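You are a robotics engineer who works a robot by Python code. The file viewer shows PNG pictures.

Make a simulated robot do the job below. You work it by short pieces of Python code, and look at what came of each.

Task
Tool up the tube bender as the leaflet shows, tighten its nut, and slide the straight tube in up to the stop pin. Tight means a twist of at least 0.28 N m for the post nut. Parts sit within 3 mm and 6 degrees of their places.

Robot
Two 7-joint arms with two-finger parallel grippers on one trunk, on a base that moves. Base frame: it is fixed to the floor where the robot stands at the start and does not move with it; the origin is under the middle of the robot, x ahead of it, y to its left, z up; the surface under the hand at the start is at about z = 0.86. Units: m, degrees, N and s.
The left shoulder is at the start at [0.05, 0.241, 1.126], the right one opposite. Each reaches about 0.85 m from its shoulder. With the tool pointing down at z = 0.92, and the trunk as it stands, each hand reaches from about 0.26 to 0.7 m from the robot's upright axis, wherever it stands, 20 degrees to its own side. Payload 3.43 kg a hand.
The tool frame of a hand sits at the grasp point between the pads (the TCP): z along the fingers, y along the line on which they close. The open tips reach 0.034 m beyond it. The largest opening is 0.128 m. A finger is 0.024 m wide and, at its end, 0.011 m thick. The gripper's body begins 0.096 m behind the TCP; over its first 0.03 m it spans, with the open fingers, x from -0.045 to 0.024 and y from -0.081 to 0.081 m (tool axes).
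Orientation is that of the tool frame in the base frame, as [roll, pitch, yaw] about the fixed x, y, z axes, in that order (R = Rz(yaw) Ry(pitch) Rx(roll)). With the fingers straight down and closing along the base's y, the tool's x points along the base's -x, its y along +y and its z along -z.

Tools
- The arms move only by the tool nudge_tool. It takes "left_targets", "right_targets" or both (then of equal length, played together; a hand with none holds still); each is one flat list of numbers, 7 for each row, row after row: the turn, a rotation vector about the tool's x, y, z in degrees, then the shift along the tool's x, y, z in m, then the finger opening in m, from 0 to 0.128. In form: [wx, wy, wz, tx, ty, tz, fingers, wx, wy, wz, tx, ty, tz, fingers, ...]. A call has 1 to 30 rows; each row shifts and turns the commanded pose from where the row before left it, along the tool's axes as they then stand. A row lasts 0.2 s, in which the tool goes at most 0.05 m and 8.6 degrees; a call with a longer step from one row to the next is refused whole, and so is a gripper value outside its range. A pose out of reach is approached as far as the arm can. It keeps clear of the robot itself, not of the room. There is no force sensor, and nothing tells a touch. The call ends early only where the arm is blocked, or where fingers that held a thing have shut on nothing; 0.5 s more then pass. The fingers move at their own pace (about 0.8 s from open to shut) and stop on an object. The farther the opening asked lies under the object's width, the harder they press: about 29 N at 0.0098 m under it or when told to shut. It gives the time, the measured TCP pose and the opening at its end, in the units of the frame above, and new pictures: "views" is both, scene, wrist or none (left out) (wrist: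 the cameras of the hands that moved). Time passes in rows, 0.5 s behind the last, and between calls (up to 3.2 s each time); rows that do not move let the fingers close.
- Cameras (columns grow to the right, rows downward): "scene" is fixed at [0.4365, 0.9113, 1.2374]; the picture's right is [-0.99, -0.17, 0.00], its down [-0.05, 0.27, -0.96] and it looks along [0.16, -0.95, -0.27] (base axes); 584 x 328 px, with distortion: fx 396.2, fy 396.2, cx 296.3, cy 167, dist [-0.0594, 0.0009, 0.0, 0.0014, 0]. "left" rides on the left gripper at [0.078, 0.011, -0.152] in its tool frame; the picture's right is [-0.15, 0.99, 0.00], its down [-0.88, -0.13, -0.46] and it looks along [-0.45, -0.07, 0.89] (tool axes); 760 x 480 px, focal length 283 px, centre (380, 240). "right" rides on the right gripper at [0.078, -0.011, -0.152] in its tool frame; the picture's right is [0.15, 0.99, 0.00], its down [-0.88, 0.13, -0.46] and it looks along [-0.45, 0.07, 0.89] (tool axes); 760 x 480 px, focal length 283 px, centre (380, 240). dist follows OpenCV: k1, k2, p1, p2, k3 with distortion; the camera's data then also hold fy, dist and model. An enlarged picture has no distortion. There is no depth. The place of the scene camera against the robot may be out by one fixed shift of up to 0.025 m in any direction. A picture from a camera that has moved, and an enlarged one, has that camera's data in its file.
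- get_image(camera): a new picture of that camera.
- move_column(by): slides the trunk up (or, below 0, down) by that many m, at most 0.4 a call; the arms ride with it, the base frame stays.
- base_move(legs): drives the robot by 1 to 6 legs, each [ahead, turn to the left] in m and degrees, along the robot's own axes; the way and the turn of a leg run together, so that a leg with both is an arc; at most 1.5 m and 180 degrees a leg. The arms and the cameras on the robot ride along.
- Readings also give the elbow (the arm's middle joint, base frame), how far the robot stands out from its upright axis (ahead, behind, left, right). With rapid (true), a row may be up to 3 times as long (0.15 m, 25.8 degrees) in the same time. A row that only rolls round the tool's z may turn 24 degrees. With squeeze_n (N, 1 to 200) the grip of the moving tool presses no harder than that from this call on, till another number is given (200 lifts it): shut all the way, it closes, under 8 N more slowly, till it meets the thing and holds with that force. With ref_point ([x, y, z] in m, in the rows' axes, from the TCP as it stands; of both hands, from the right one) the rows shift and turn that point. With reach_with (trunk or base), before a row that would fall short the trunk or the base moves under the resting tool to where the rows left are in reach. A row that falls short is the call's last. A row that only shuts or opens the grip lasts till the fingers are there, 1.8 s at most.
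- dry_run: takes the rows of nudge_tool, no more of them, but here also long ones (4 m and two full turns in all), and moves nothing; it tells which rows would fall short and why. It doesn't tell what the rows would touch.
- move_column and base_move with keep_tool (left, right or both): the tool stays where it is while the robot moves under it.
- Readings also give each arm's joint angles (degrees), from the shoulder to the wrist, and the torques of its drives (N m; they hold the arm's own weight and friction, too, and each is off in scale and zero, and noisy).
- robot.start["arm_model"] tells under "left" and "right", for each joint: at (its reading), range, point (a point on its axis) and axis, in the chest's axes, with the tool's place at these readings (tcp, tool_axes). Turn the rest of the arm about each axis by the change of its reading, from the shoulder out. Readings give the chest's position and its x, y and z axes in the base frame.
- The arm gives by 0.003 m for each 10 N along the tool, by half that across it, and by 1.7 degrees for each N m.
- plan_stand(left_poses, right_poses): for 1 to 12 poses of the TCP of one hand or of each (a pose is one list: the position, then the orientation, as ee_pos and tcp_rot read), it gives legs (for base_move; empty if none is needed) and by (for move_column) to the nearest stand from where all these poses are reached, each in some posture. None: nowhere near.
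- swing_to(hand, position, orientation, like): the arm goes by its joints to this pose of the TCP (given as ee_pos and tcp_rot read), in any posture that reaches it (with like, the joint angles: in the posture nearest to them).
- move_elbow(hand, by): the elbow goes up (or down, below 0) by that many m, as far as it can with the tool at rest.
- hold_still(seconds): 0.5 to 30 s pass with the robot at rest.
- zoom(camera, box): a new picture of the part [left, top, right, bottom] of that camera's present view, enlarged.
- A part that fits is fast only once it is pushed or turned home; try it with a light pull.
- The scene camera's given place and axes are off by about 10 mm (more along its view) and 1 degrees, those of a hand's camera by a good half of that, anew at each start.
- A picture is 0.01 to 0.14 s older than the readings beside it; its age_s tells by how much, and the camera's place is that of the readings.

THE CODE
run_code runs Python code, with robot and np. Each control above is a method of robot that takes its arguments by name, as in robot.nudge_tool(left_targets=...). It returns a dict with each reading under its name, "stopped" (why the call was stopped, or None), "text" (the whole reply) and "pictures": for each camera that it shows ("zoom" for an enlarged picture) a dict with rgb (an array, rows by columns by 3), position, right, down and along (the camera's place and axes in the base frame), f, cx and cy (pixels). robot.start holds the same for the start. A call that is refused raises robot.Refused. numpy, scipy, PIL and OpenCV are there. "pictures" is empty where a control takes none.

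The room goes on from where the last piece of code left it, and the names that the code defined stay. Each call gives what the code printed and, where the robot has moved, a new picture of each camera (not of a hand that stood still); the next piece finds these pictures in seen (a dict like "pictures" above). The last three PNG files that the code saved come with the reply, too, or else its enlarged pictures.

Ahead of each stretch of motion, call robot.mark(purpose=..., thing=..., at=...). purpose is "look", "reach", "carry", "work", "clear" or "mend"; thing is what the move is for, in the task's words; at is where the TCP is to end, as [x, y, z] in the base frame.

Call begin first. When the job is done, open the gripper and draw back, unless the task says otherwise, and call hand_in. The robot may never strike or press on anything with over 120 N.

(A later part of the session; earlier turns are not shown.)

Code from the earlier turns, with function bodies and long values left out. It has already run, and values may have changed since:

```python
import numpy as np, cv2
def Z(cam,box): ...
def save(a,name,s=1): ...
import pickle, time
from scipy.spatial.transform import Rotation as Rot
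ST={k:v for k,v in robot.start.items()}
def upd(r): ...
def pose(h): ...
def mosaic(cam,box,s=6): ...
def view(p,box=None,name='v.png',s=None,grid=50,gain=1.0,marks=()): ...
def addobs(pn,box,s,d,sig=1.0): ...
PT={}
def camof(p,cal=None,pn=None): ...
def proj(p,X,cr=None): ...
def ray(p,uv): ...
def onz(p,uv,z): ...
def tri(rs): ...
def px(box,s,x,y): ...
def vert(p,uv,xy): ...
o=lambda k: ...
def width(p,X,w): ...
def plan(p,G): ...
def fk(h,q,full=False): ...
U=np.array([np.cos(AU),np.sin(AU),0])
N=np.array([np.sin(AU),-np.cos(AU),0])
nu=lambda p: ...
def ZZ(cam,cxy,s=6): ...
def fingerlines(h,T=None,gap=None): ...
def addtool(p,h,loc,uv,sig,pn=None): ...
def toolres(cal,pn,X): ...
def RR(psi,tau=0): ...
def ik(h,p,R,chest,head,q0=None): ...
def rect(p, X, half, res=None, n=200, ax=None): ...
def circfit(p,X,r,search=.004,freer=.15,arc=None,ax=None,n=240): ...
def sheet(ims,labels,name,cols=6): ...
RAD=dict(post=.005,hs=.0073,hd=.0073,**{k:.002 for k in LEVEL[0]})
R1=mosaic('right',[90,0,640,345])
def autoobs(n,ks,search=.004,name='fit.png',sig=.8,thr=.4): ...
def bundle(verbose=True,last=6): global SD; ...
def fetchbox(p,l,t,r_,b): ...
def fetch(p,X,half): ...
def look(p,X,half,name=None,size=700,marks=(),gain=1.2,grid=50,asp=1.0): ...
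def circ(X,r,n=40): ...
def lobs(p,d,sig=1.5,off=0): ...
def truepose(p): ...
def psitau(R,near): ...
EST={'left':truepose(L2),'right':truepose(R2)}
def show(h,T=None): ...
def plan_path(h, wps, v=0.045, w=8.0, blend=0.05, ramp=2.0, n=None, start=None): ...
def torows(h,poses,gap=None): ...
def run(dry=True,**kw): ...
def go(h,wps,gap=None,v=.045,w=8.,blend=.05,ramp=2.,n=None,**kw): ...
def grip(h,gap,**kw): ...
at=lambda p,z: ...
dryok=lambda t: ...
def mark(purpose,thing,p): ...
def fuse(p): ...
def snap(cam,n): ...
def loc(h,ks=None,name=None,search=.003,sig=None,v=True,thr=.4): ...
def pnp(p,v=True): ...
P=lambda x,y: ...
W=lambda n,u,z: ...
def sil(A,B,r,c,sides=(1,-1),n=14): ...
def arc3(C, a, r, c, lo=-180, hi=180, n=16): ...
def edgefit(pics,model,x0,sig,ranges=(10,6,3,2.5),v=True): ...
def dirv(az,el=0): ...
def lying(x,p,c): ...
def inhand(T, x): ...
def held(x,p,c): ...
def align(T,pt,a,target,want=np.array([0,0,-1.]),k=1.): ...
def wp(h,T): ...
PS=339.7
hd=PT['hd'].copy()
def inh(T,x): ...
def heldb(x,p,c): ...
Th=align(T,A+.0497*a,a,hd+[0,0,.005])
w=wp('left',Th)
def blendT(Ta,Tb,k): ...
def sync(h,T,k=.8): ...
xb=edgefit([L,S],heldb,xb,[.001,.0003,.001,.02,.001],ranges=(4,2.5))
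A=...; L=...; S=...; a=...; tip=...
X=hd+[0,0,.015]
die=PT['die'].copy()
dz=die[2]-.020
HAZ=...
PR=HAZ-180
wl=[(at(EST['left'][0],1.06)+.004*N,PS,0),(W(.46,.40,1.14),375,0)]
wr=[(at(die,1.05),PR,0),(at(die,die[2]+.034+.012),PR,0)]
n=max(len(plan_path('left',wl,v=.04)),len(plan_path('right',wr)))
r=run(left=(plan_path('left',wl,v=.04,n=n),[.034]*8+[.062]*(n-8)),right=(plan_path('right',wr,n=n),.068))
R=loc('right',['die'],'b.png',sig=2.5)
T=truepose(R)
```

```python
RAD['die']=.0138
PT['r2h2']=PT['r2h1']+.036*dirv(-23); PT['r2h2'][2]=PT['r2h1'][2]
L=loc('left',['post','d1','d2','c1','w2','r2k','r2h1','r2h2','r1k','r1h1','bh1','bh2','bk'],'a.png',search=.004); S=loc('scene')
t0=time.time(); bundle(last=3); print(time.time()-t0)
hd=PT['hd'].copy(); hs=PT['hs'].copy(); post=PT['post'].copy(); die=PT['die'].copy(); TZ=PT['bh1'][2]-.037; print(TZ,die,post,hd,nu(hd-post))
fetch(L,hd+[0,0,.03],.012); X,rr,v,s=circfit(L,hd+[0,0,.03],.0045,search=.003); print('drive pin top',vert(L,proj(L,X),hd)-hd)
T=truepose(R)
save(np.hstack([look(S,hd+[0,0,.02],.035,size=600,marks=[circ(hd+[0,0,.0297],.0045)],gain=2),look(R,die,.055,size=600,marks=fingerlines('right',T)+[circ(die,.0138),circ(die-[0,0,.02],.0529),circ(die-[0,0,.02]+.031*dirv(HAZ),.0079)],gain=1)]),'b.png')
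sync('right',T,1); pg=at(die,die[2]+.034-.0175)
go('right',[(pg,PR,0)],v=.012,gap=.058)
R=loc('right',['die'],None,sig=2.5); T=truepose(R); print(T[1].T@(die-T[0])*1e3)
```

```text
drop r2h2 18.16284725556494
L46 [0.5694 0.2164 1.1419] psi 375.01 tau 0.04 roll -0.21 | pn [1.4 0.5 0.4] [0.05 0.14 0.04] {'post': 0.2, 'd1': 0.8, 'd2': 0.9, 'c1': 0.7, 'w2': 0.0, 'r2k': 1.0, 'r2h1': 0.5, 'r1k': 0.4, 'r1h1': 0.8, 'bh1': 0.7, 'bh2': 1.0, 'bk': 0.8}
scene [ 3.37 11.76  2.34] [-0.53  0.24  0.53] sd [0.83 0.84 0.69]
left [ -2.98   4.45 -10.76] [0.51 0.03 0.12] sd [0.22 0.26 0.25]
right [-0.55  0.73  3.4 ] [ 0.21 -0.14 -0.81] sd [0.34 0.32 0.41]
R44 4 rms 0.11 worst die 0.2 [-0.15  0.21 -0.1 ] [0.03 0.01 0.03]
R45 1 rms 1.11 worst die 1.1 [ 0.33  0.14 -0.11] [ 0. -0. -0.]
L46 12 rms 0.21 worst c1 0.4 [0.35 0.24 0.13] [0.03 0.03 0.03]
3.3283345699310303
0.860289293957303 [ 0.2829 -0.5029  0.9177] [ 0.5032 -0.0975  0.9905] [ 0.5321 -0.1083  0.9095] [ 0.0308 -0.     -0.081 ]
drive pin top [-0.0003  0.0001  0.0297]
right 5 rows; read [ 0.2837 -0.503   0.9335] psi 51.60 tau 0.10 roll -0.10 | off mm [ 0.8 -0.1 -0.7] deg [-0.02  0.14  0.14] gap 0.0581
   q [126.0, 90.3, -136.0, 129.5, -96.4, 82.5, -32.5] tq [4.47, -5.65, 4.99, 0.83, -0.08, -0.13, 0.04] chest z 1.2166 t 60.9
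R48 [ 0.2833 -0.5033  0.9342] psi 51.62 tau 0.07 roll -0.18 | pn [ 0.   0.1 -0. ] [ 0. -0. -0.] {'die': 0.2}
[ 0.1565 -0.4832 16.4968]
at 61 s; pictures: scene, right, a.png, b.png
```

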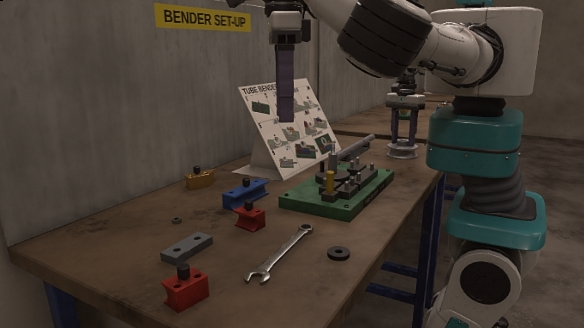

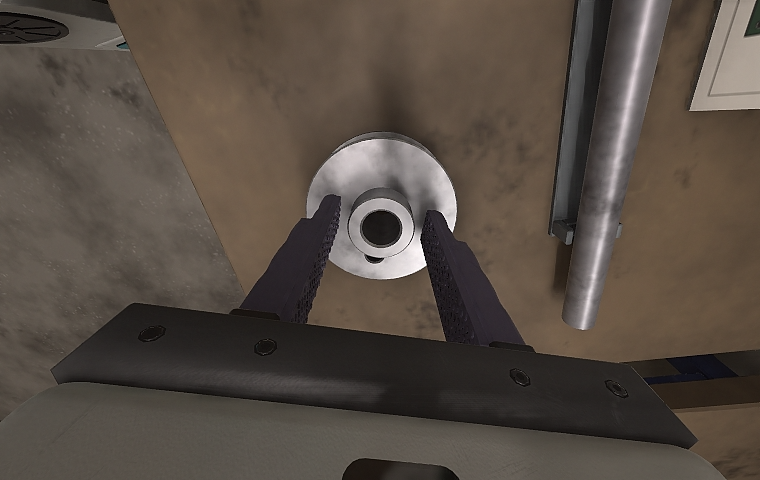

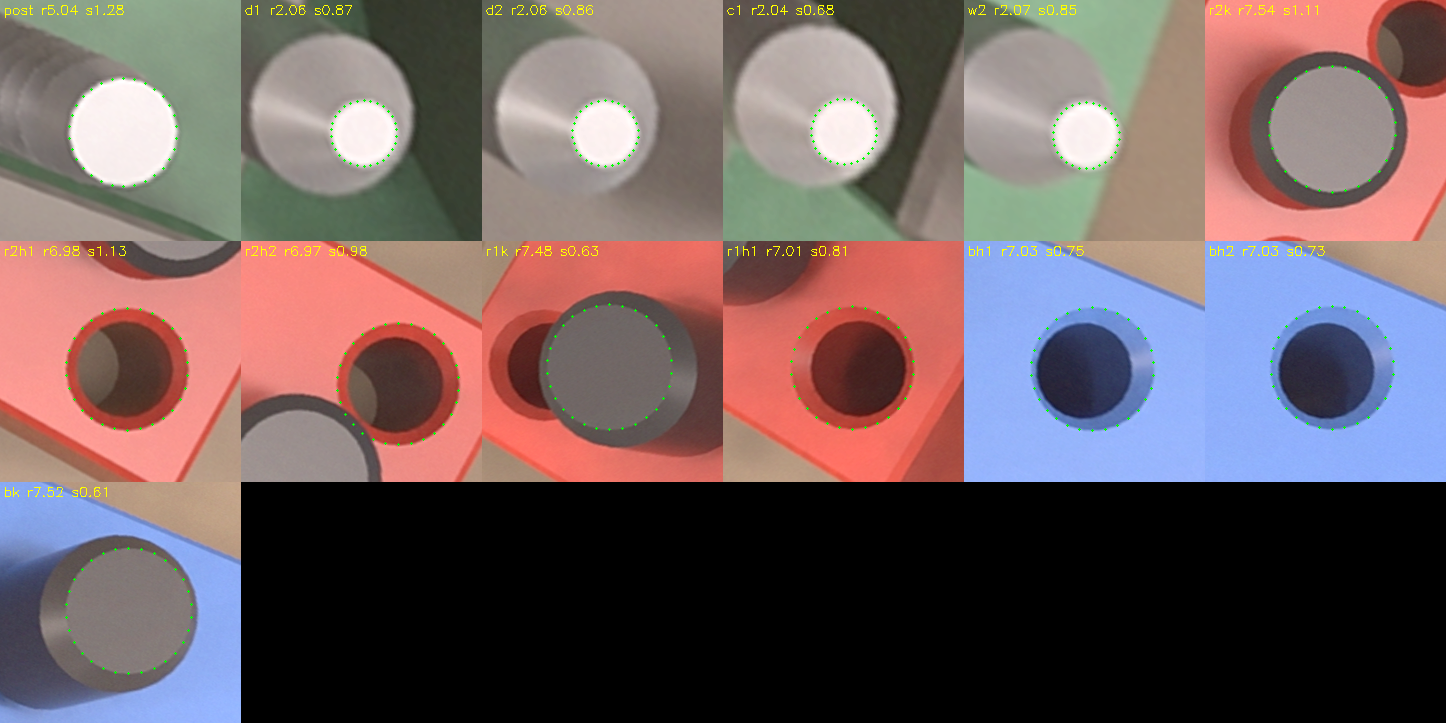

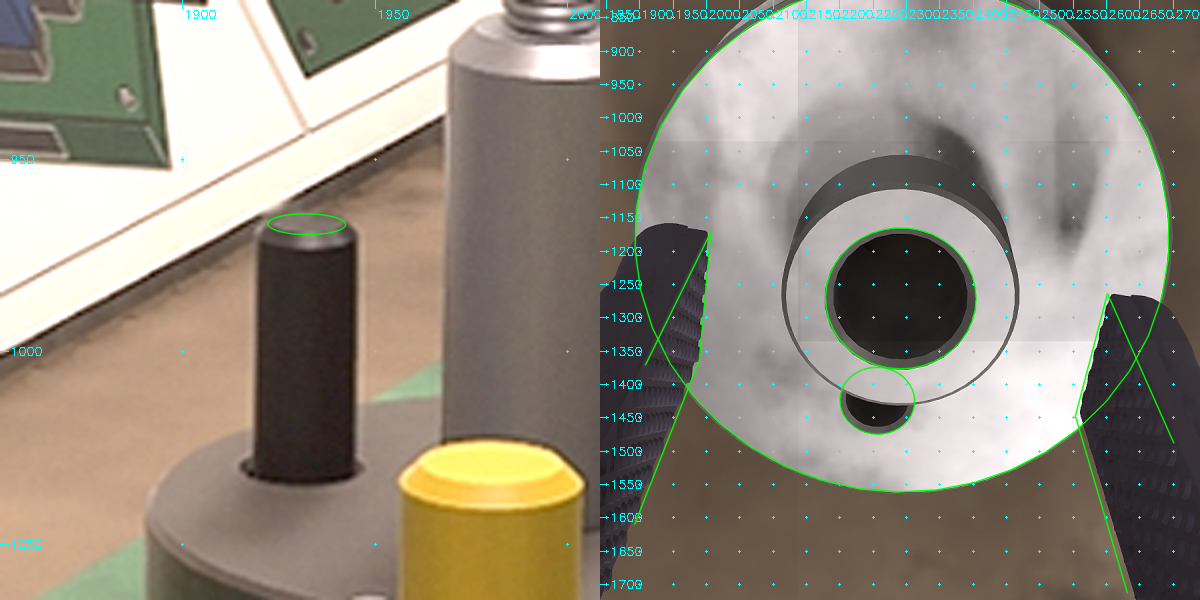

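```python
sync('right',T,1)
grip('right',0.0)
mark('carry','bend die',at(post,hd[2]+.074))
go('right',[(pg+[0,0,.025],PR,0)],v=.01)
def frame(T,x):
    return T[0]+T[1]@x[:3], T[1]@Rot.from_rotvec(np.radians(x[3:6])).as_matrix()
def ring(F,c,r,lo=0,hi=360,n=24):
    t=np.radians(np.linspace(lo,hi,n)); return F[0]+(np.array(c)+r*np.stack([np.cos(t),np.sin(t),0*t],1))@F[1].T
def heldd(x,p,c):
    F=frame(T,x); a=F[1][:,2]
    if p['cam']=='right': return [ring(F,[0,0,0],.0138),ring(F,[0,0,.02],.0529,-70,70),ring(F,[0,0,.02],.0529,155,205,10),ring(F,[-.031,0,.02],.0079,105,255,14)]
    return [arc3(F[0]+.0567*a,a,.0535,c,-80,80,24)]+([arc3(F[0]+.0203*a,a,.0535,c,100,135,6),arc3(F[0]+.0203*a,a,.0535,c,-135,-100,6)])
R=loc('right',[],None); S=loc('scene'); T=truepose(R)
xd=edgefit([R],heldd,[0,0,.0165,0,0,0],[.001,.001,.002,1,2,2])
save(np.hstack([look(p,T[0]-[0,0,.04],.06,size=600,marks=heldd(xd,p,camof(p)[0]),gain=g) for p,g in((R,1),(S,2))]),'b.png')
```

```text
right 1 rows; read [ 0.2836 -0.5028  0.9333] psi 51.60 tau 0.10 roll -0.10 | off mm [ 0.3  0.5 -0.9] deg [-0.07 -0.04 -0.02] gap 0.0428
   q [126.0, 90.4, -136.0, 129.5, -96.4, 82.5, -32.5] tq [5.29, -4.4, 5.37, 1.04, -0.13, -0.15, -0.12] chest z 1.2165 t 62.0
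right 5 rows; read [ 0.2834 -0.5019  0.961 ] psi 51.00 tau 0.10 roll 0.20 | off mm [0.5 1.  1.8] deg [-0.2  -0.09 -0.46] gap 0.0428
   q [127.9, 91.6, -132.0, 130.8, -93.6, 87.4, -32.0] tq [6.92, -5.64, 6.94, 0.34, 0.13, 0.04, 0.03] chest z 1.2159 t 63.6
R49 no marks [ 0.2835 -0.5028  0.9607] psi 51.06 tau 0.10 roll 0.32
edgefit [-0.0002  0.0001  0.0171 -0.1439 -0.0503  0.055 ] sd [0.0001 0.0001 0.0001 0.2017 0.1444 0.1336] med res 0.37
at 64 s; pictures: scene, right, b.png
```

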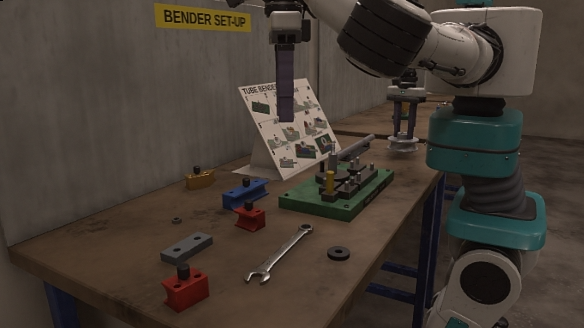

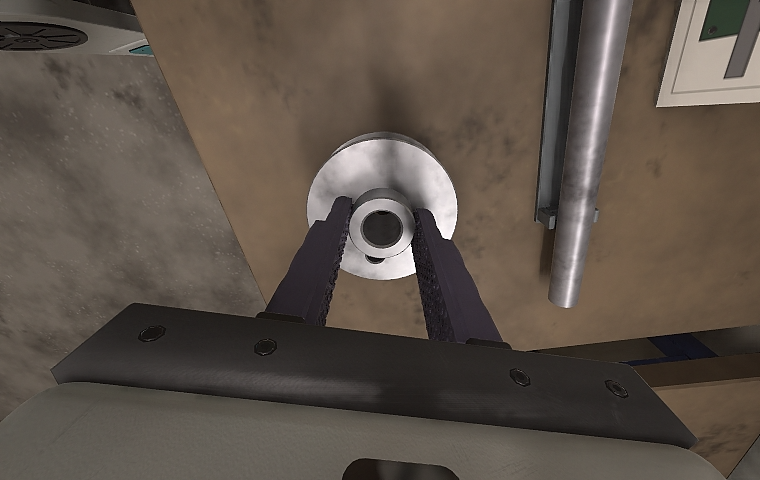

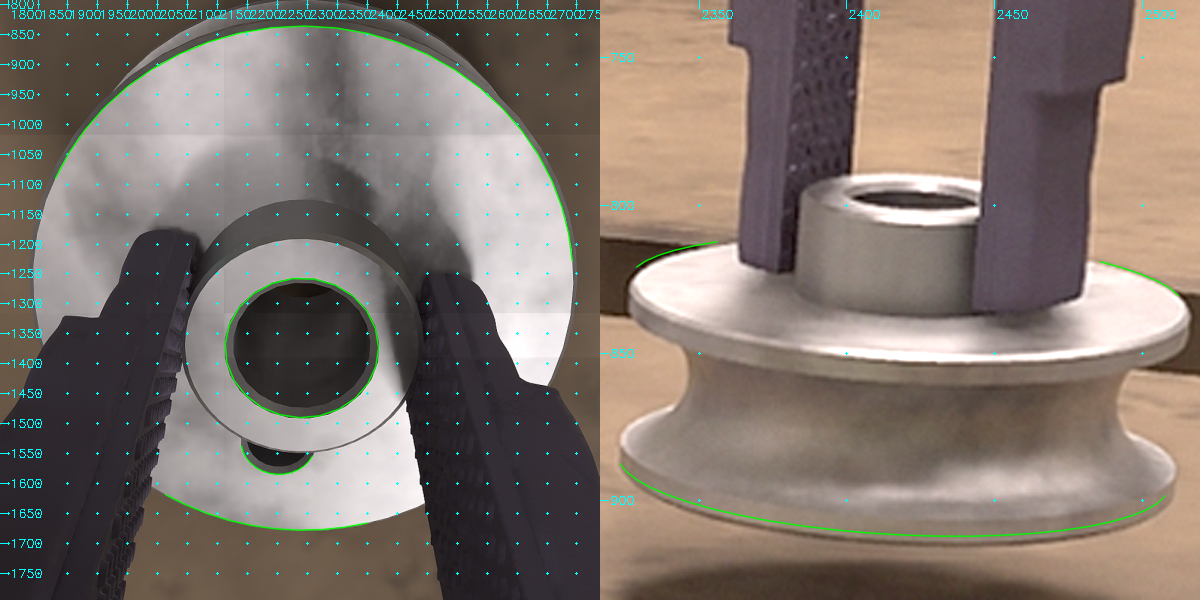

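```python
sync('right',T,.5); PR=159.68
r=go('right',[(at(die,1.04)+W(.005,.05,0),PR-95,0),(at(post,1.088)-.10*U,PR-15,0),(at(post,1.088),PR,0),(at(post,1.074),PR,0)],v=.033,w=7,blend=.06,ramp=3); print(r['right_elbow'])
def diestate(ks=('p1','p2','c1','c2','w2','ys')):
    global R,S,T,xd,F
    R=loc('right',list(ks),'a.png'); S=loc('scene'); T=truepose(R)
    xd=edgefit([R],heldd,xd,[.001,.001,.002,1,2,2],ranges=(6,3,2.5)); F=frame(T,xd)
    b=F[0]+.057*F[1][:,2]; hh=b-.031*F[1][:,0]
    print('bottom-post',nu(b-at(post,hd[2]))*1e3,'hole-pin',nu(hh-hd)*1e3,'tilt',np.degrees(nu(F[1][:,2])[:2]))
    save(np.hstack([look(p,T[0]-[0,0,.05],.065,size=600,marks=heldd(xd,p,camof(p)[0]),gain=g) for p,g in((R,1),(S,2))]),'b.png')
    return b
PT['ys']=hs+[0,0,.05]
b=diestate(('p1','p2','c1','c2','w2'))
```

```text
right 21 rows; read [ 0.5025 -0.0968  1.0749] psi 159.70 tau -0.10 roll 0.30 | off mm [-0.7  0.7  0.9] deg [ 0.32 -0.01  0.02] gap 0.0428
   q [112.5, -0.3, -96.3, 89.2, -67.2, 84.1, -93.1] tq [14.59, 3.39, 7.91, -3.1, 0.13, 0.05, -0.06] chest z 1.2155 t 68.3
[0.3662, -0.3674, 1.3341]
R51 [ 0.5019 -0.0977  1.0751] psi 159.59 tau -0.09 roll 0.26 | pn [-0.9 -0.1  0.3] [-0.    0.04 -0.04] {'p1': 0.2, 'p2': 0.6, 'c1': 0.4, 'c2': 0.3, 'w2': 1.0}
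edgefit [-0.0002  0.0001  0.017  -0.1428 -0.2296  0.0418] sd [0.     0.0001 0.0001 0.1821 0.1008 0.147 ] med res 0.47
bottom-post [-0.8097 -0.0926 91.6433] hole-pin [-0.6463 -0.1558 91.7178] tilt [0.1387 0.3982]
at 68 s; pictures: scene, right, a.png, b.png
```

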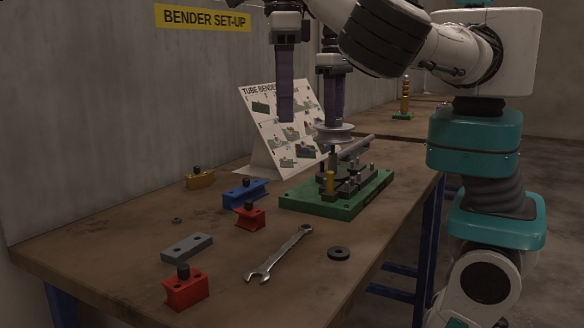

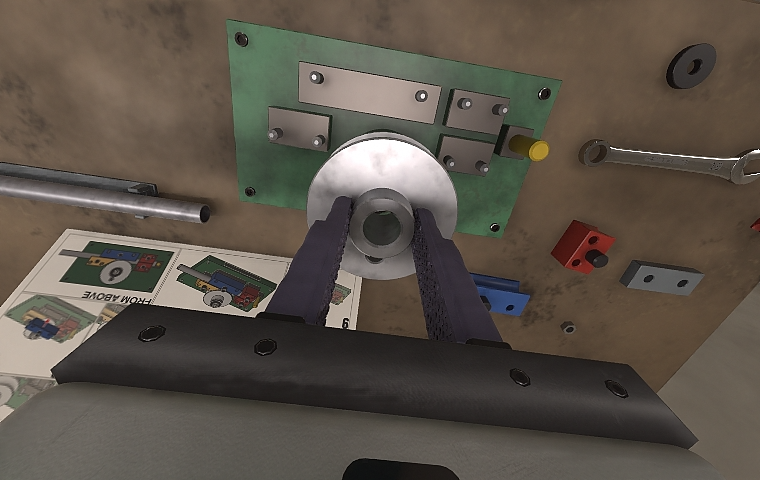

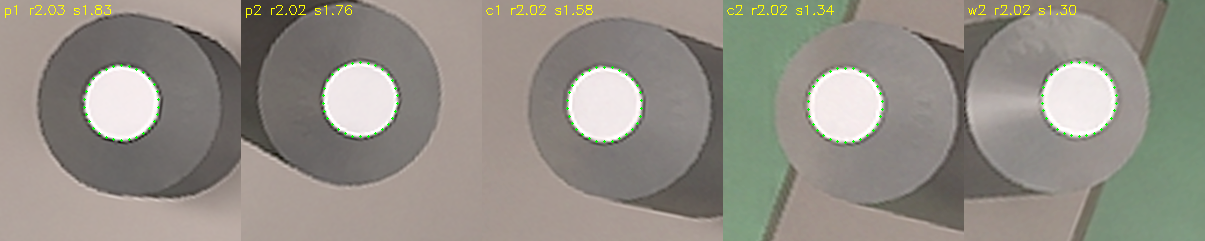

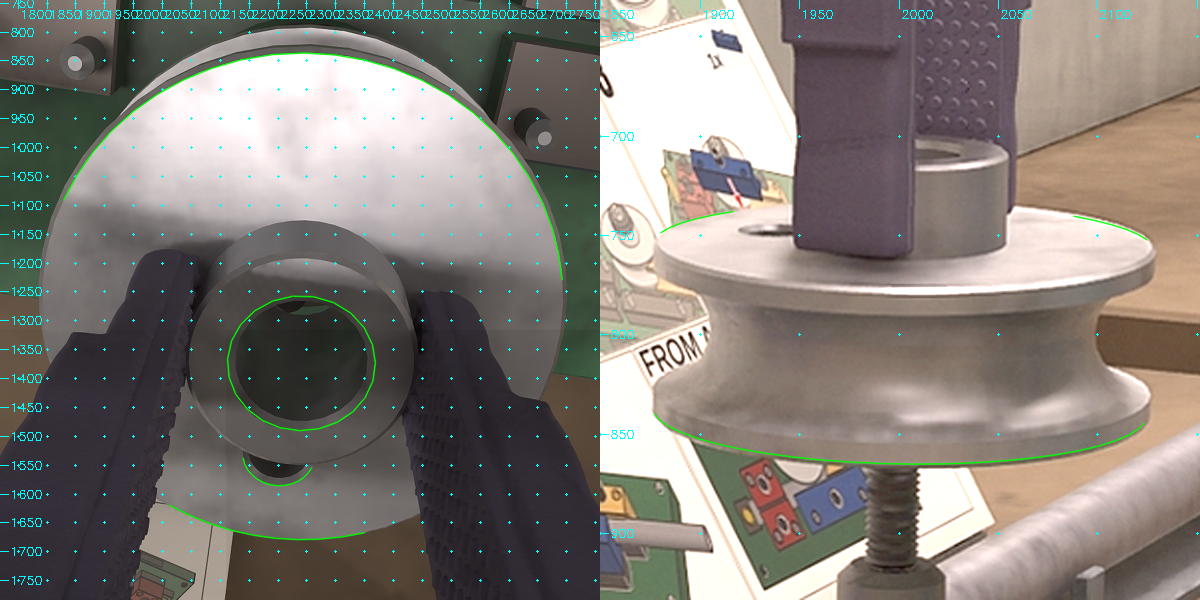

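```python
def place(T,F,Ft):
    Q=Ft[1]@F[1].T; return Ft[0]+Q@(T[0]-F[0]),Q@T[1]
sync('right',T,.7)
Tt=place(T,F,(at(post,hd[2]+.057),RR(PR)))
up=lambda T,d:(T[0]+[0,0,d],T[1])
go('right',[wp('right',up(Tt,.075)),wp('right',up(Tt,.038))],v=.007,blend=.005)
b=diestate(('p1','p2','c1','c2','w2'))
if abs(b[2]-hd[2]-.038)<.003 and np.linalg.norm((b-.031*F[1][:,0]-hd)[:2])<.0015:
    mark('work','bend die',Tt[0])
    go('right',[wp('right',up(Tt,-.002))],v=.006)
    b=diestate(('p1','p2','c1','c2','w2'))
```

```text
right 10 rows; read [ 0.504  -0.0979  1.0216] psi 159.50 tau 0.10 roll -0.20 | off mm [ 1.  -0.4  0.1] deg [-0.17 -0.29 -0.22] gap 0.0428
   q [107.8, -1.2, -100.7, 91.0, -72.2, 79.3, -91.3] tq [14.28, 3.16, 7.54, -2.35, -0.15, 0.09, 0.01] chest z 1.2155 t 70.6
R53 [ 0.503  -0.0977  1.021 ] psi 159.56 tau 0.08 roll -0.19 | pn [-0.6  0.  -0.3] [-0.    0.01 -0.02] {'p1': 0.0, 'p2': 0.5, 'c1': 0.1, 'c2': 0.3, 'w2': 0.5}
edgefit [-0.0002  0.0001  0.0171 -0.094  -0.208   0.0486] sd [0.     0.0001 0.0001 0.1999 0.0979 0.1457] med res 0.42
bottom-post [ 0.4316 -0.3141 37.4915] hole-pin [ 0.5947 -0.3972 37.649 ] tilt [ 0.2909 -0.0987]
right 9 rows; read [ 0.5037 -0.097   0.9842] psi 159.50 tau 0.10 roll -0.20 | off mm [0.7 0.5 2.7] deg [-0.17 -0.29 -0.22] gap 0.0428
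   q [104.2, -2.0, -103.7, 91.1, -75.7, 76.2, -90.6] tq [10.64, 1.88, 4.88, -1.5, -0.37, -0.31, -0.02] chest z 1.2157 t 72.6
R55 [ 0.5033 -0.0975  0.9845] psi 159.59 tau 0.06 roll -0.16 | pn [-1.1  0.1  0.6] [0.   0.02 0.03] {'p1': 0.1, 'p2': 0.1, 'c1': 0.3, 'c2': 0.4, 'w2': 0.5}
edgefit [-0.0003  0.0001  0.0171 -0.1304 -0.0392  0.0592] sd [0.     0.0001 0.0001 0.1781 0.1003 0.145 ] med res 0.29
bottom-post [0.4709 0.0647 0.9386] hole-pin [ 0.6343 -0.0088  0.994 ] tilt [ 0.1024 -0.0268]
at 73 s; pictures: scene, right, a.png, b.png
```

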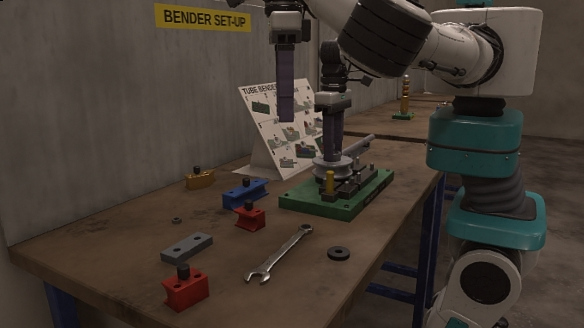

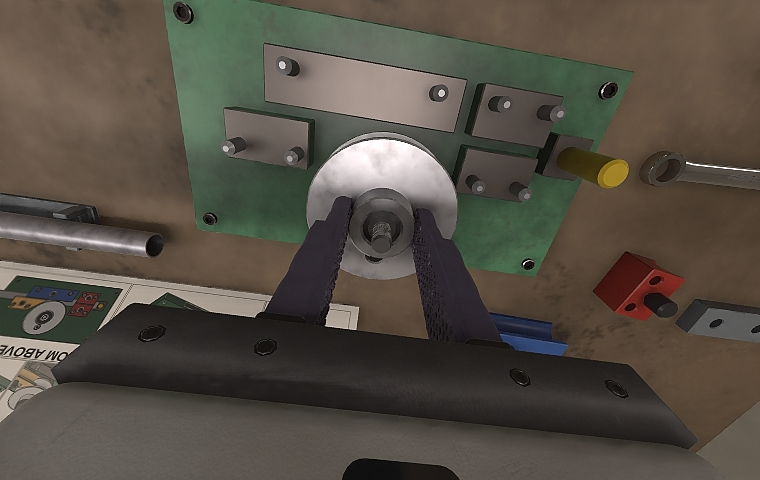

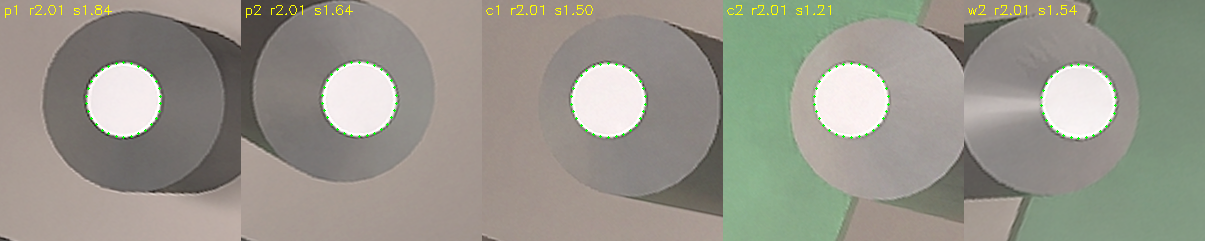

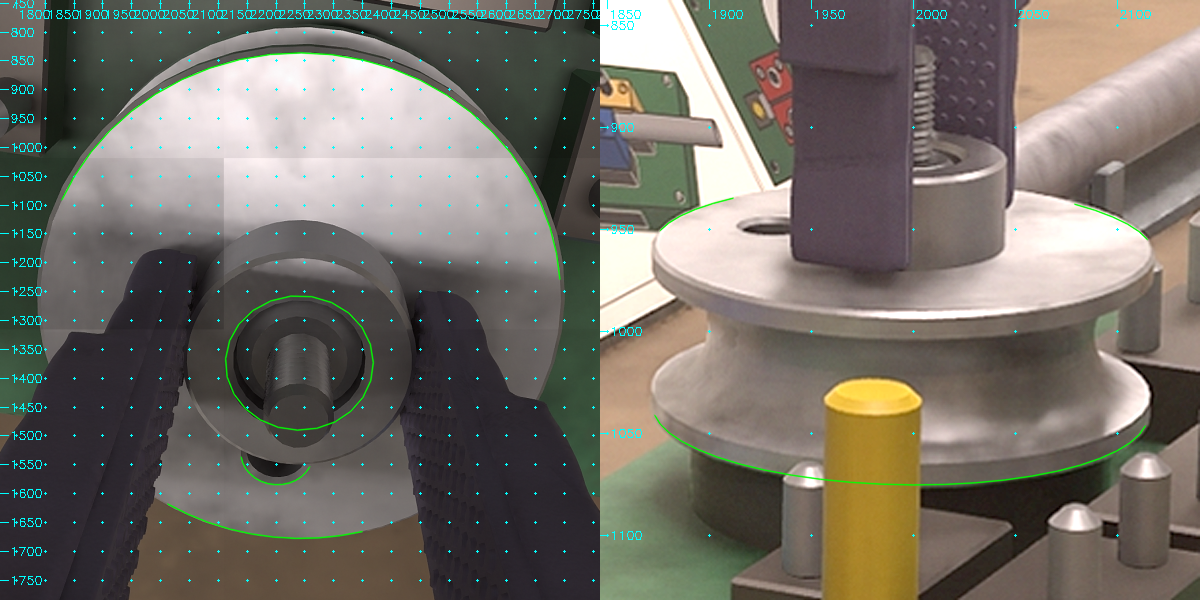

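```python
pk=W(.50,-.25,1.13)
mark('clear','bend die',pk)
run(dry=False,right=([(EST['right'][0]+[0,0,.002],EST['right'][1],PR)]*2,0.064))
wash=PT['wash'].copy(); print(wash)
mark('reach','washer',at(wash,TZ+.0355))
EST['left']=truepose(L); PS=375
wr=[(at(EST['right'][0],1.07),PR,0),(pk,175,0)]
wl=[(at(wash,.99)+.004*N,PS,0),(at(wash,wash[2]+.034+.012),PS,0)]
n=max(len(plan_path('left',wl,v=.035)),len(plan_path('right',wr,v=.04)))
r=run(left=(plan_path('left',wl,v=.035,n=n),None),right=(plan_path('right',wr,v=.04,n=n),None)); print(r['left_elbow'],r['right_elbow'])
RAD['wash']=.0205
L=loc('left',['wash'],'a.png',sig=3,search=.004); T=truepose(L); print(nu(T[0]-wash)*1e3)
S=loc('scene')
save(np.hstack([look(L,wash,.04,size=600,marks=fingerlines('left',T)+[circ(wash,.0205),circ(wash,.0078)],gain=1.4),look(S,post-[0,0,.04],.06,size=600,marks=[circ(at(post,hd[2]+.057),.0138)],gain=1.8)]),'b.png')
```

```text
right 2 rows; read [ 0.5022 -0.0977  0.983 ] psi 159.60 tau -0.00 roll -0.20 | off mm [-0.8 -0.2 -0.5] deg [-0.13 -0.2  -0.12] gap 0.0636
   q [104.2, -1.9, -103.7, 91.4, -75.7, 76.1, -90.4] tq [12.67, 2.67, 5.83, -0.99, -0.03, -0.08, 0.04] chest z 1.2154 t 73.2
[0.4645 0.2512 0.8682]
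left 13 rows; read [0.465  0.2497 0.9131] psi 375.00 tau 0.00 roll -0.10 | off mm [ 0.5 -1.5 -1.1] deg [0.1  0.03 0.  ] gap 0.0615
   q [100.5, 112.0, -116.5, 142.8, -105.9, 83.2, 68.2] tq [0.89, -1.61, 4.11, 1.38, -0.1, 0.2, -0.12] chest z 1.2161 t 76.2
right 13 rows; read [ 0.3825 -0.4064  1.1291] psi 175.20 tau 0.00 roll -0.30 | off mm [ 0.4  1.7 -0.9] deg [-0.3   0.03  0.2 ] gap 0.0636
   q [118.2, 59.0, -93.7, 117.6, -67.6, 101.3, -135.3] tq [9.15, -2.97, 5.1, -2.12, 0.02, 0.07, 0.02] chest z 1.2161 t 76.2
[0.2692, 0.4761, 1.1894] [0.146, -0.5797, 1.2965]
L57 [0.4642 0.2498 0.9128] psi 374.98 tau -0.07 roll -0.08 | pn [ 0.2 -0.4 -0. ] [-0. -0. -0.] {'wash': 1.8}
[ 0.1718 -1.3825 44.5534]
at 76 s; pictures: scene, right, left, a.png, b.png
```

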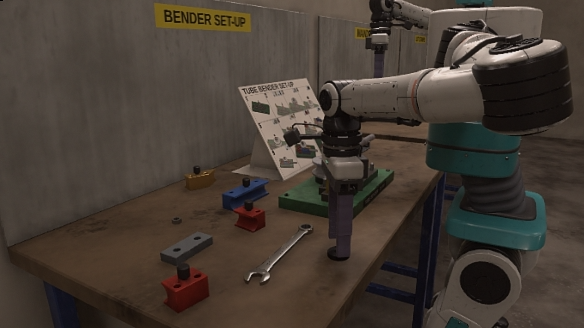

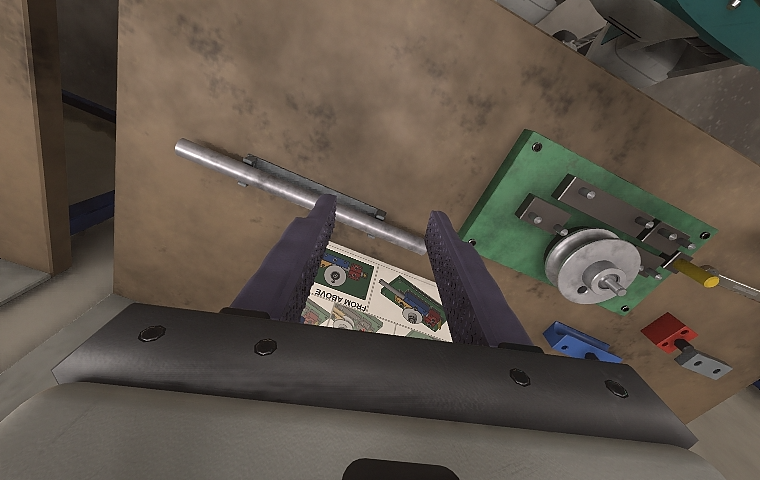

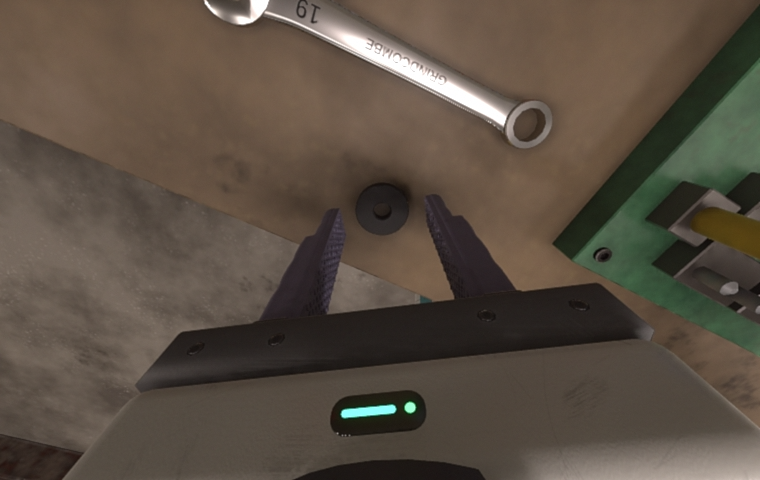

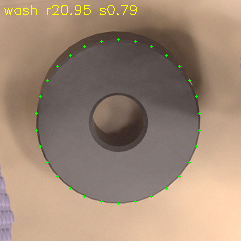

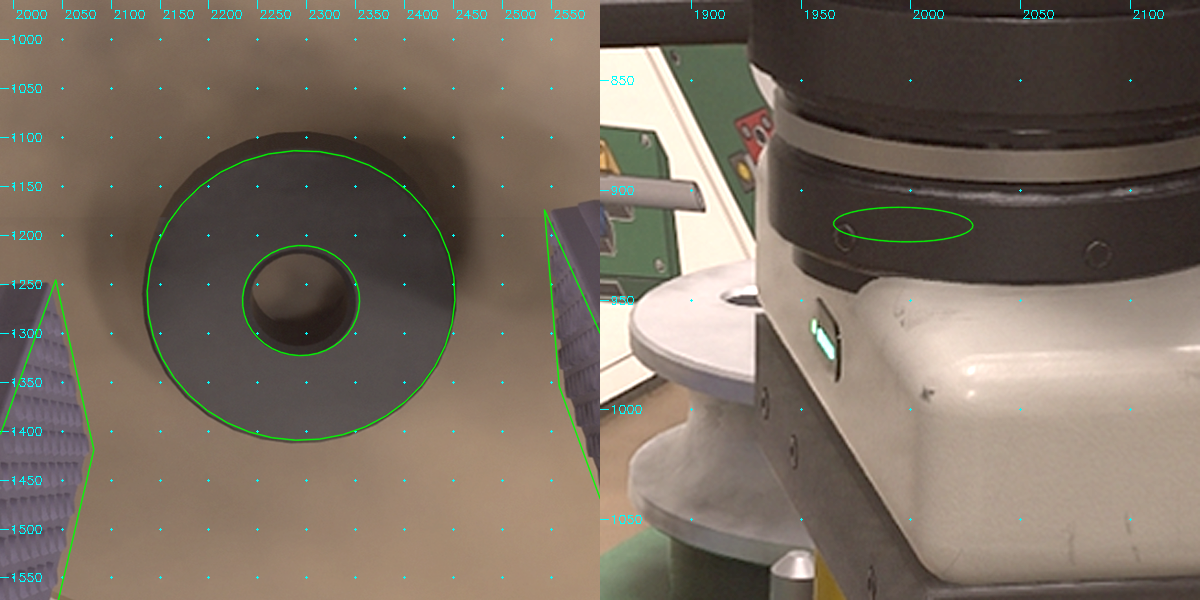

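```python
sync('left',T,.8); pg=at(wash,TZ+.0352)
go('left',[(pg,PS,0)],v=.007,gap=.054)
L=loc('left',['wash'],None,sig=3); T=truepose(L); print(T[1].T@(wash-T[0])*1e3,'tip height',T[0][2]-.034-TZ)
dzc=np.clip(TZ+.035-T[0][2],-.002,.001)
run(dry=False,left=([(EST['left'][0]+[0,0,dzc],EST['left'][1],PS)]*2,0.0))
assert .038<ST['left_finger_gap']<.044
EST['left']=(T[0]+[0,0,dzc],EST['left'][1])
mark('carry','washer',at(post,hd[2]+.057+.035))
go('left',[(pg+W(.006,0,.03),PS,0)],v=.012)
L=loc('left',[],None); S=loc('scene'); T=truepose(L)
def heldw(x,p,c):
    F=frame(T,np.append(x,0)); a=F[1][:,2]
    if p['cam']=='left': return [ring(F,[0,0,0],.0078),ring(F,[0,0,.0005],.021,130,230,14),ring(F,[0,0,.0075],.021,-50,50,14)]
    return [arc3(F[0]+.0075*a,a,.021,c,-80,80,24)]
xw=edgefit([L],heldw,[0,0,.027,0,0],[.0015,.0005,.001,.5,2])
save(np.hstack([look(p,T[0]-[0,0,.03],.035,size=600,marks=heldw(xw,p,camof(p)[0]),gain=g) for p,g in((L,1.6),(S,2))]),'b.png')
```

```text
left 5 rows; read [0.4643 0.2508 0.8956] psi 375.00 tau 0.00 roll -0.10 | off mm [-0.2 -0.4  0.1] deg [0.1  0.03 0.  ] gap 0.0537
   q [98.6, 111.1, -119.4, 141.6, -108.9, 79.6, 68.7] tq [0.38, -2.31, 3.91, 1.28, -0.22, 0.11, -0.05] chest z 1.2161 t 77.6
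L59 [0.4639 0.2508 0.8961] psi 374.96 tau -0.07 roll -0.09 | pn [-0.  -0.5  0. ] [-0.  0. -0.] {'wash': 2.0}
[ 0.6401 -0.1205 27.8837] tip height 0.00180699277437546
left 2 rows; read [0.4642 0.2509 0.8947] psi 374.90 tau -0.00 roll 0.20 | off mm [-0.3 -0.3  0. ] deg [-0.19 -0.05 -0.1 ] gap 0.0404
   q [98.5, 111.3, -119.5, 141.5, -108.9, 79.1, 68.2] tq [0.49, -1.63, 3.65, 1.25, -0.07, 0.18, -0.07] chest z 1.2161 t 78.8
left 5 rows; read [0.4718 0.2492 0.9239] psi 374.80 tau 0.10 roll 0.10 | off mm [ 1.6  0.1 -1.6] deg [-0.12  0.07 -0.2 ] gap 0.0404
   q [102.1, 111.4, -114.4, 142.2, -102.9, 85.5, 67.7] tq [1.25, -2.96, 4.35, 0.46, -0.1, 0.11, -0.05] chest z 1.2155 t 80.2
L60 no marks [0.472  0.2491 0.9245] psi 374.89 tau 0.09 roll 0.15
edgefit [-0.0004 -0.0001  0.027  -0.0326 -1.7877] sd [0.0001 0.0001 0.0003 0.4358 0.6565] med res 0.17
at 80 s; pictures: scene, left, b.png
```

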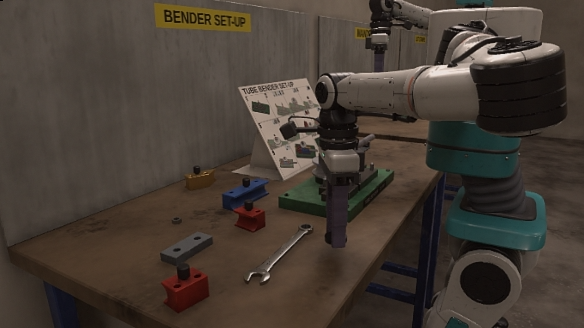

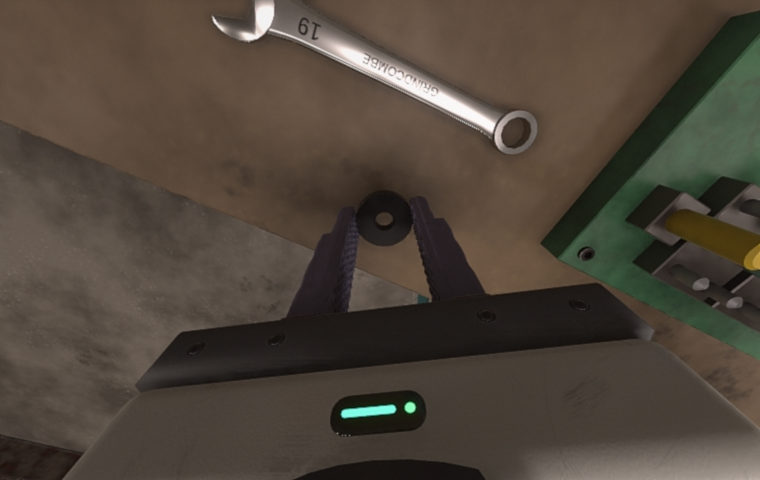

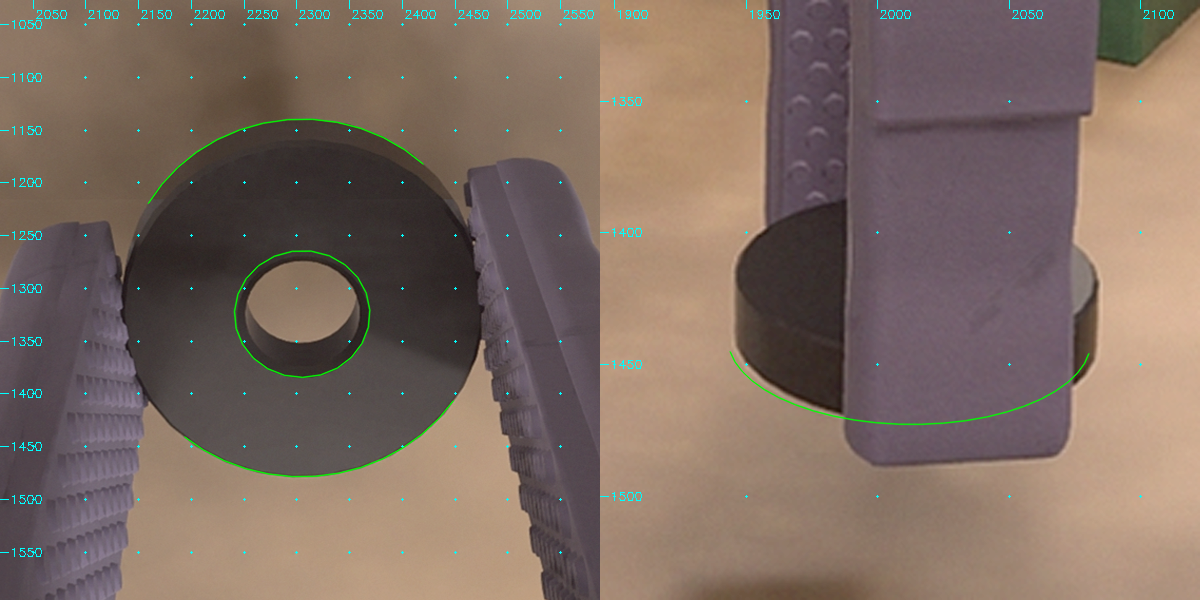

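```python
sync('left',T,.5)
r=go('left',[(W(.45,.33,1.035),PS,0),(at(post,1.048),PS,0),(at(post,post[2]+.035+.005),PS,0)],v=.03,blend=.05,ramp=3)
R=loc('right',['p1','p2','c1','c2','w2','w1'],'c.png')
def heldw(x,p,c):
    F=frame(T,np.append(x,0)); a=F[1][:,2]
    if p['cam']=='left': return [ring(F,[0,0,0],.0078),ring(F,[0,0,.0005],.021,130,230,14),ring(F,[0,0,.0075],.021,-50,50,14)]
    if p['cam']=='scene': return [ring(F,[0,0,.0075],.021,-45,5,12),ring(F,[0,0,.0003],.021,25,65,10)]
def wstate():
    global L,S,R,T,xw,F
    L=loc('left',['w1','w2','d1','d2','c2','c1','p2','ys','bh1','bh2'],'a.png'); S=loc('scene'); T=truepose(L); R=loc('right',['p1','p2','c1','w2'],v=False)
    xw=edgefit([L,S],heldw,xw,[.001,.0005,.001,.5,2],ranges=(5,3,2.5)); F=frame(T,np.append(xw,0)); b=F[0]+.008*F[1][:,2]
    print('bottom-post top',nu(b-post)*1e3,'tilt',np.degrees(nu(F[1][:,2])[:2]))
    save(np.hstack([look(p,T[0]-[0,0,.035],.035,size=520,marks=(heldw(xw,p,camof(p)[0]) or [ring(F,[0,0,0],.0205)])+[circ(post,.005)],gain=g) for p,g in((L,1.6),(S,2),(R,1.3))]),'b.png')
    return b
b=wstate()
```

```text
left 17 rows; read [ 0.5031 -0.0986  1.0297] psi 374.90 tau 0.10 roll 0.20 | off mm [-0.1 -1.1 -0.8] deg [-0.22  0.05 -0.1 ] gap 0.0404
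   q [107.8, 29.1, -99.9, 114.4, -76.2, 82.6, 118.6] tq [12.06, -0.61, 5.63, -1.59, -0.2, 0.14, -0.05] chest z 1.2154 t 84.0
R62 [ 0.383  -0.4065  1.1298] psi 174.97 tau 0.08 roll -0.19 | pn [0.9 0.1 0.8] [ 0.17 -0.05 -0.02] {'p1': 0.0, 'p2': 0.2, 'c1': 0.3, 'c2': 0.2, 'w2': 0.5, 'w1': 1.4}
L63 [ 0.5041 -0.0979  1.0301] psi 374.98 tau 0.07 roll 0.17 | pn [1.  0.4 0.3] [ 0.02 -0.01 -0.01] {'d1': 0.7, 'd2': 0.8, 'c2': 0.4, 'c1': 0.3, 'p2': 0.8, 'ys': 0.3}
edgefit [-0.0002 -0.0003  0.0264 -2.2349 -0.5601] sd [0.0001 0.0001 0.0001 0.5197 0.4129] med res 0.28
bottom-post top [ 0.8211 -0.3259  5.2869] tilt [ 0.8808 -2.3277]
at 84 s; pictures: scene, left, c.png, a.png, b.png
```

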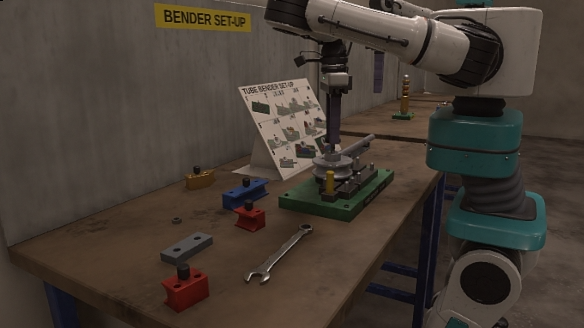

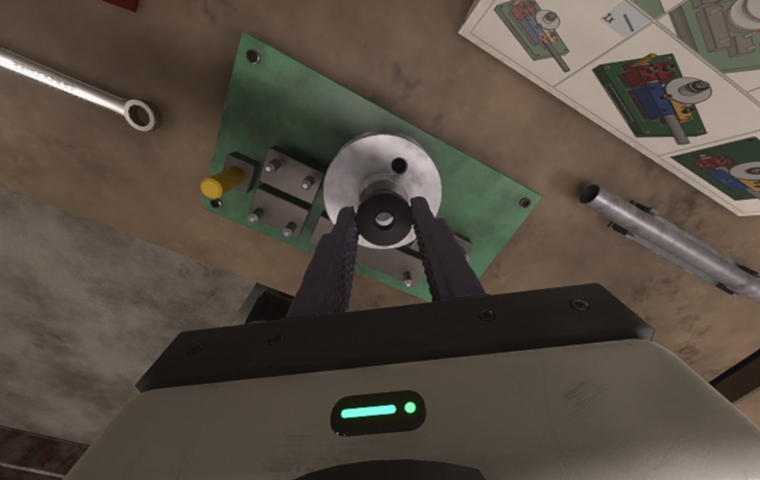

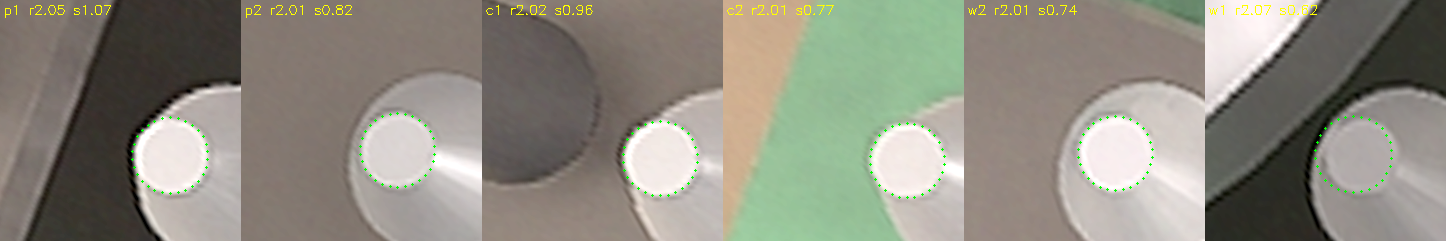

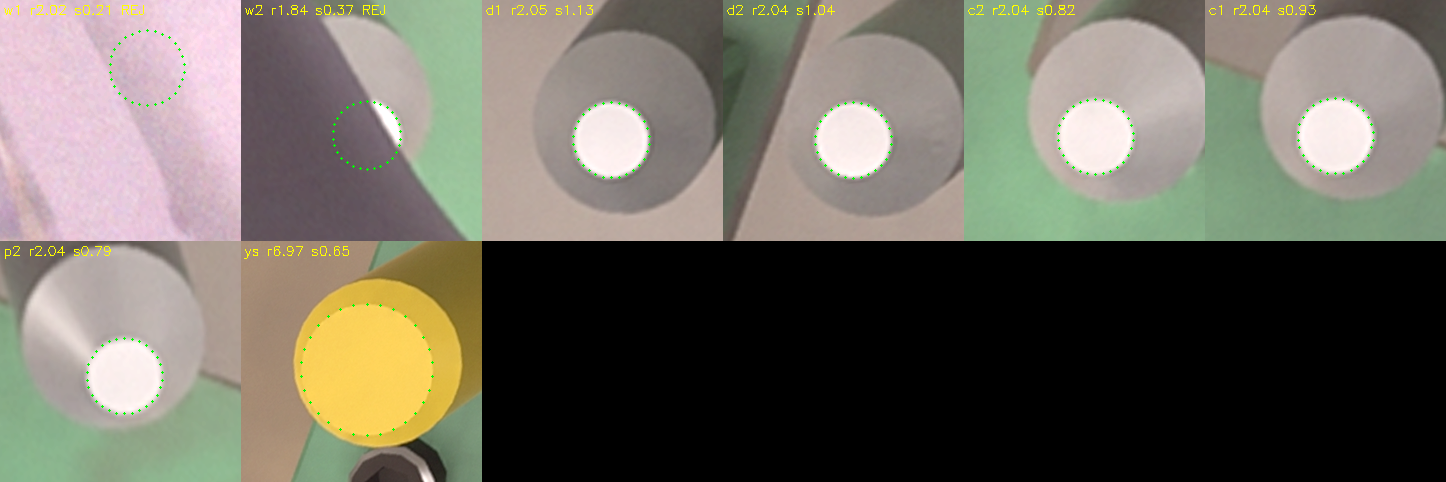

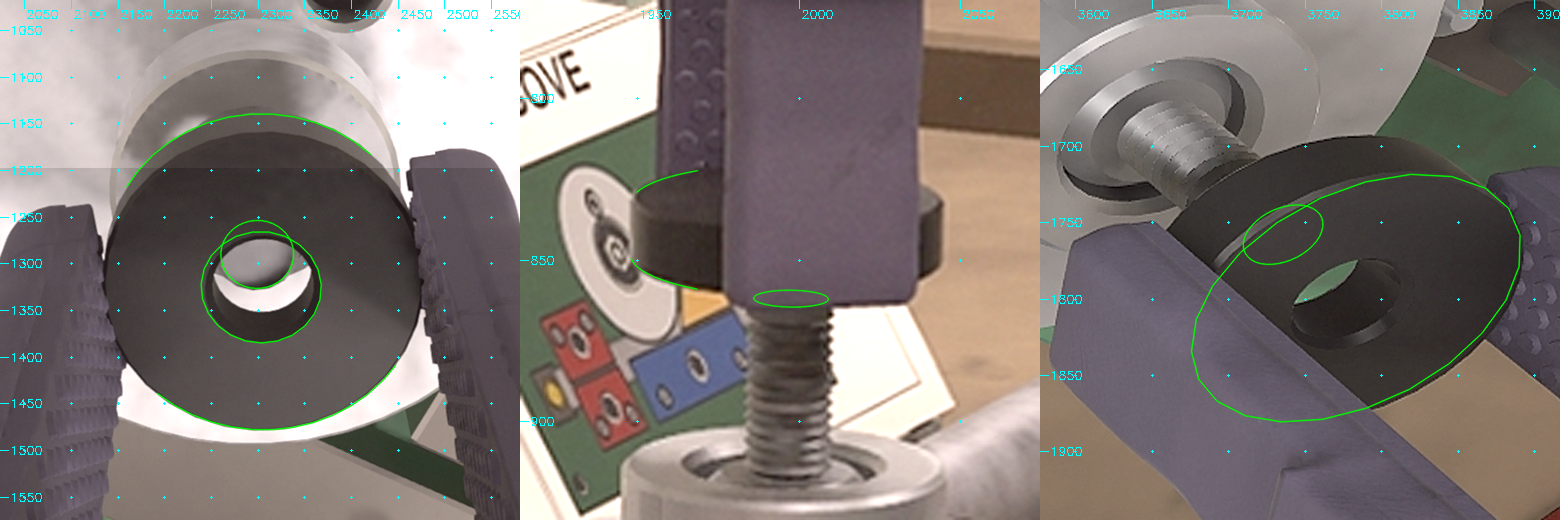

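```python
EST['left']=T
p=T[0]-.6*at(b-post,0); zf=T[0][2]-(b[2]-(hd[2]+.0575))+.0003
go('left',[(p-[0,0,.003],PS,0),(p-[0,0,.012],PS,0)],v=.004,ramp=1)
b=wstate()
if abs(b[2]-post[2]+.0067)<.002:
    go('left',[(at(p,zf),PS,0)],v=.005)
    b=wstate()
```

```text
left 5 rows; read [ 0.5038 -0.0955  1.0176] psi 374.90 tau 0.10 roll 0.20 | off mm [ 0.1  2.1 -0.5] deg [-0.22  0.05 -0.1 ] gap 0.0404
   q [107.6, 29.1, -101.8, 115.0, -77.3, 80.7, 118.8] tq [11.92, -0.71, 5.71, -2.14, -0.22, 0.29, -0.06] chest z 1.2161 t 85.3
L66 [ 0.5038 -0.0965  1.0186] psi 374.93 tau 0.03 roll 0.25 | pn [ 0.4 -0.4  0.6] [ 0.   -0.    0.04] {'w2': 0.6, 'd1': 0.7, 'd2': 0.6, 'c2': 0.6, 'c1': 0.5, 'p2': 1.0, 'ys': 0.5}
edgefit [-0.0002 -0.0003  0.0263 -2.1104 -0.3538] sd [0.0001 0.0001 0.0001 0.3589 0.3705] med res 0.26
bottom-post top [ 0.1059  0.9006 -6.1234] tilt [ 1.0508 -2.1444]
left 6 rows; read [ 0.5061 -0.0965  1.0021] psi 374.90 tau 0.10 roll 0.20 | off mm [2.4 1.1 0.5] deg [-0.22  0.05 -0.1 ] gap 0.0404
   q [105.9, 28.9, -103.1, 115.3, -79.5, 79.3, 119.4] tq [12.24, -0.93, 5.56, -1.37, -0.16, 0.12, -0.03] chest z 1.2161 t 86.8
L69 [ 0.5041 -0.0968  1.0026] psi 374.98 tau 0.09 roll 0.25 | pn [-1.2 -0.4  0. ] [0.   0.02 0.04] {'d1': 0.3, 'd2': 0.4, 'c2': 0.9, 'c1': 0.7, 'p2': 0.5, 'ys': 1.7}
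edgefit [-0.0002 -0.0003  0.0264 -2.0626 -0.5816] sd [0.0001 0.0001 0.0001 0.3534 0.3896] med res 0.25
bottom-post top [  0.3938   0.6744 -22.256 ] tilt [ 0.7908 -2.2743]
at 87 s; pictures: scene, left, a.png, b.png
```

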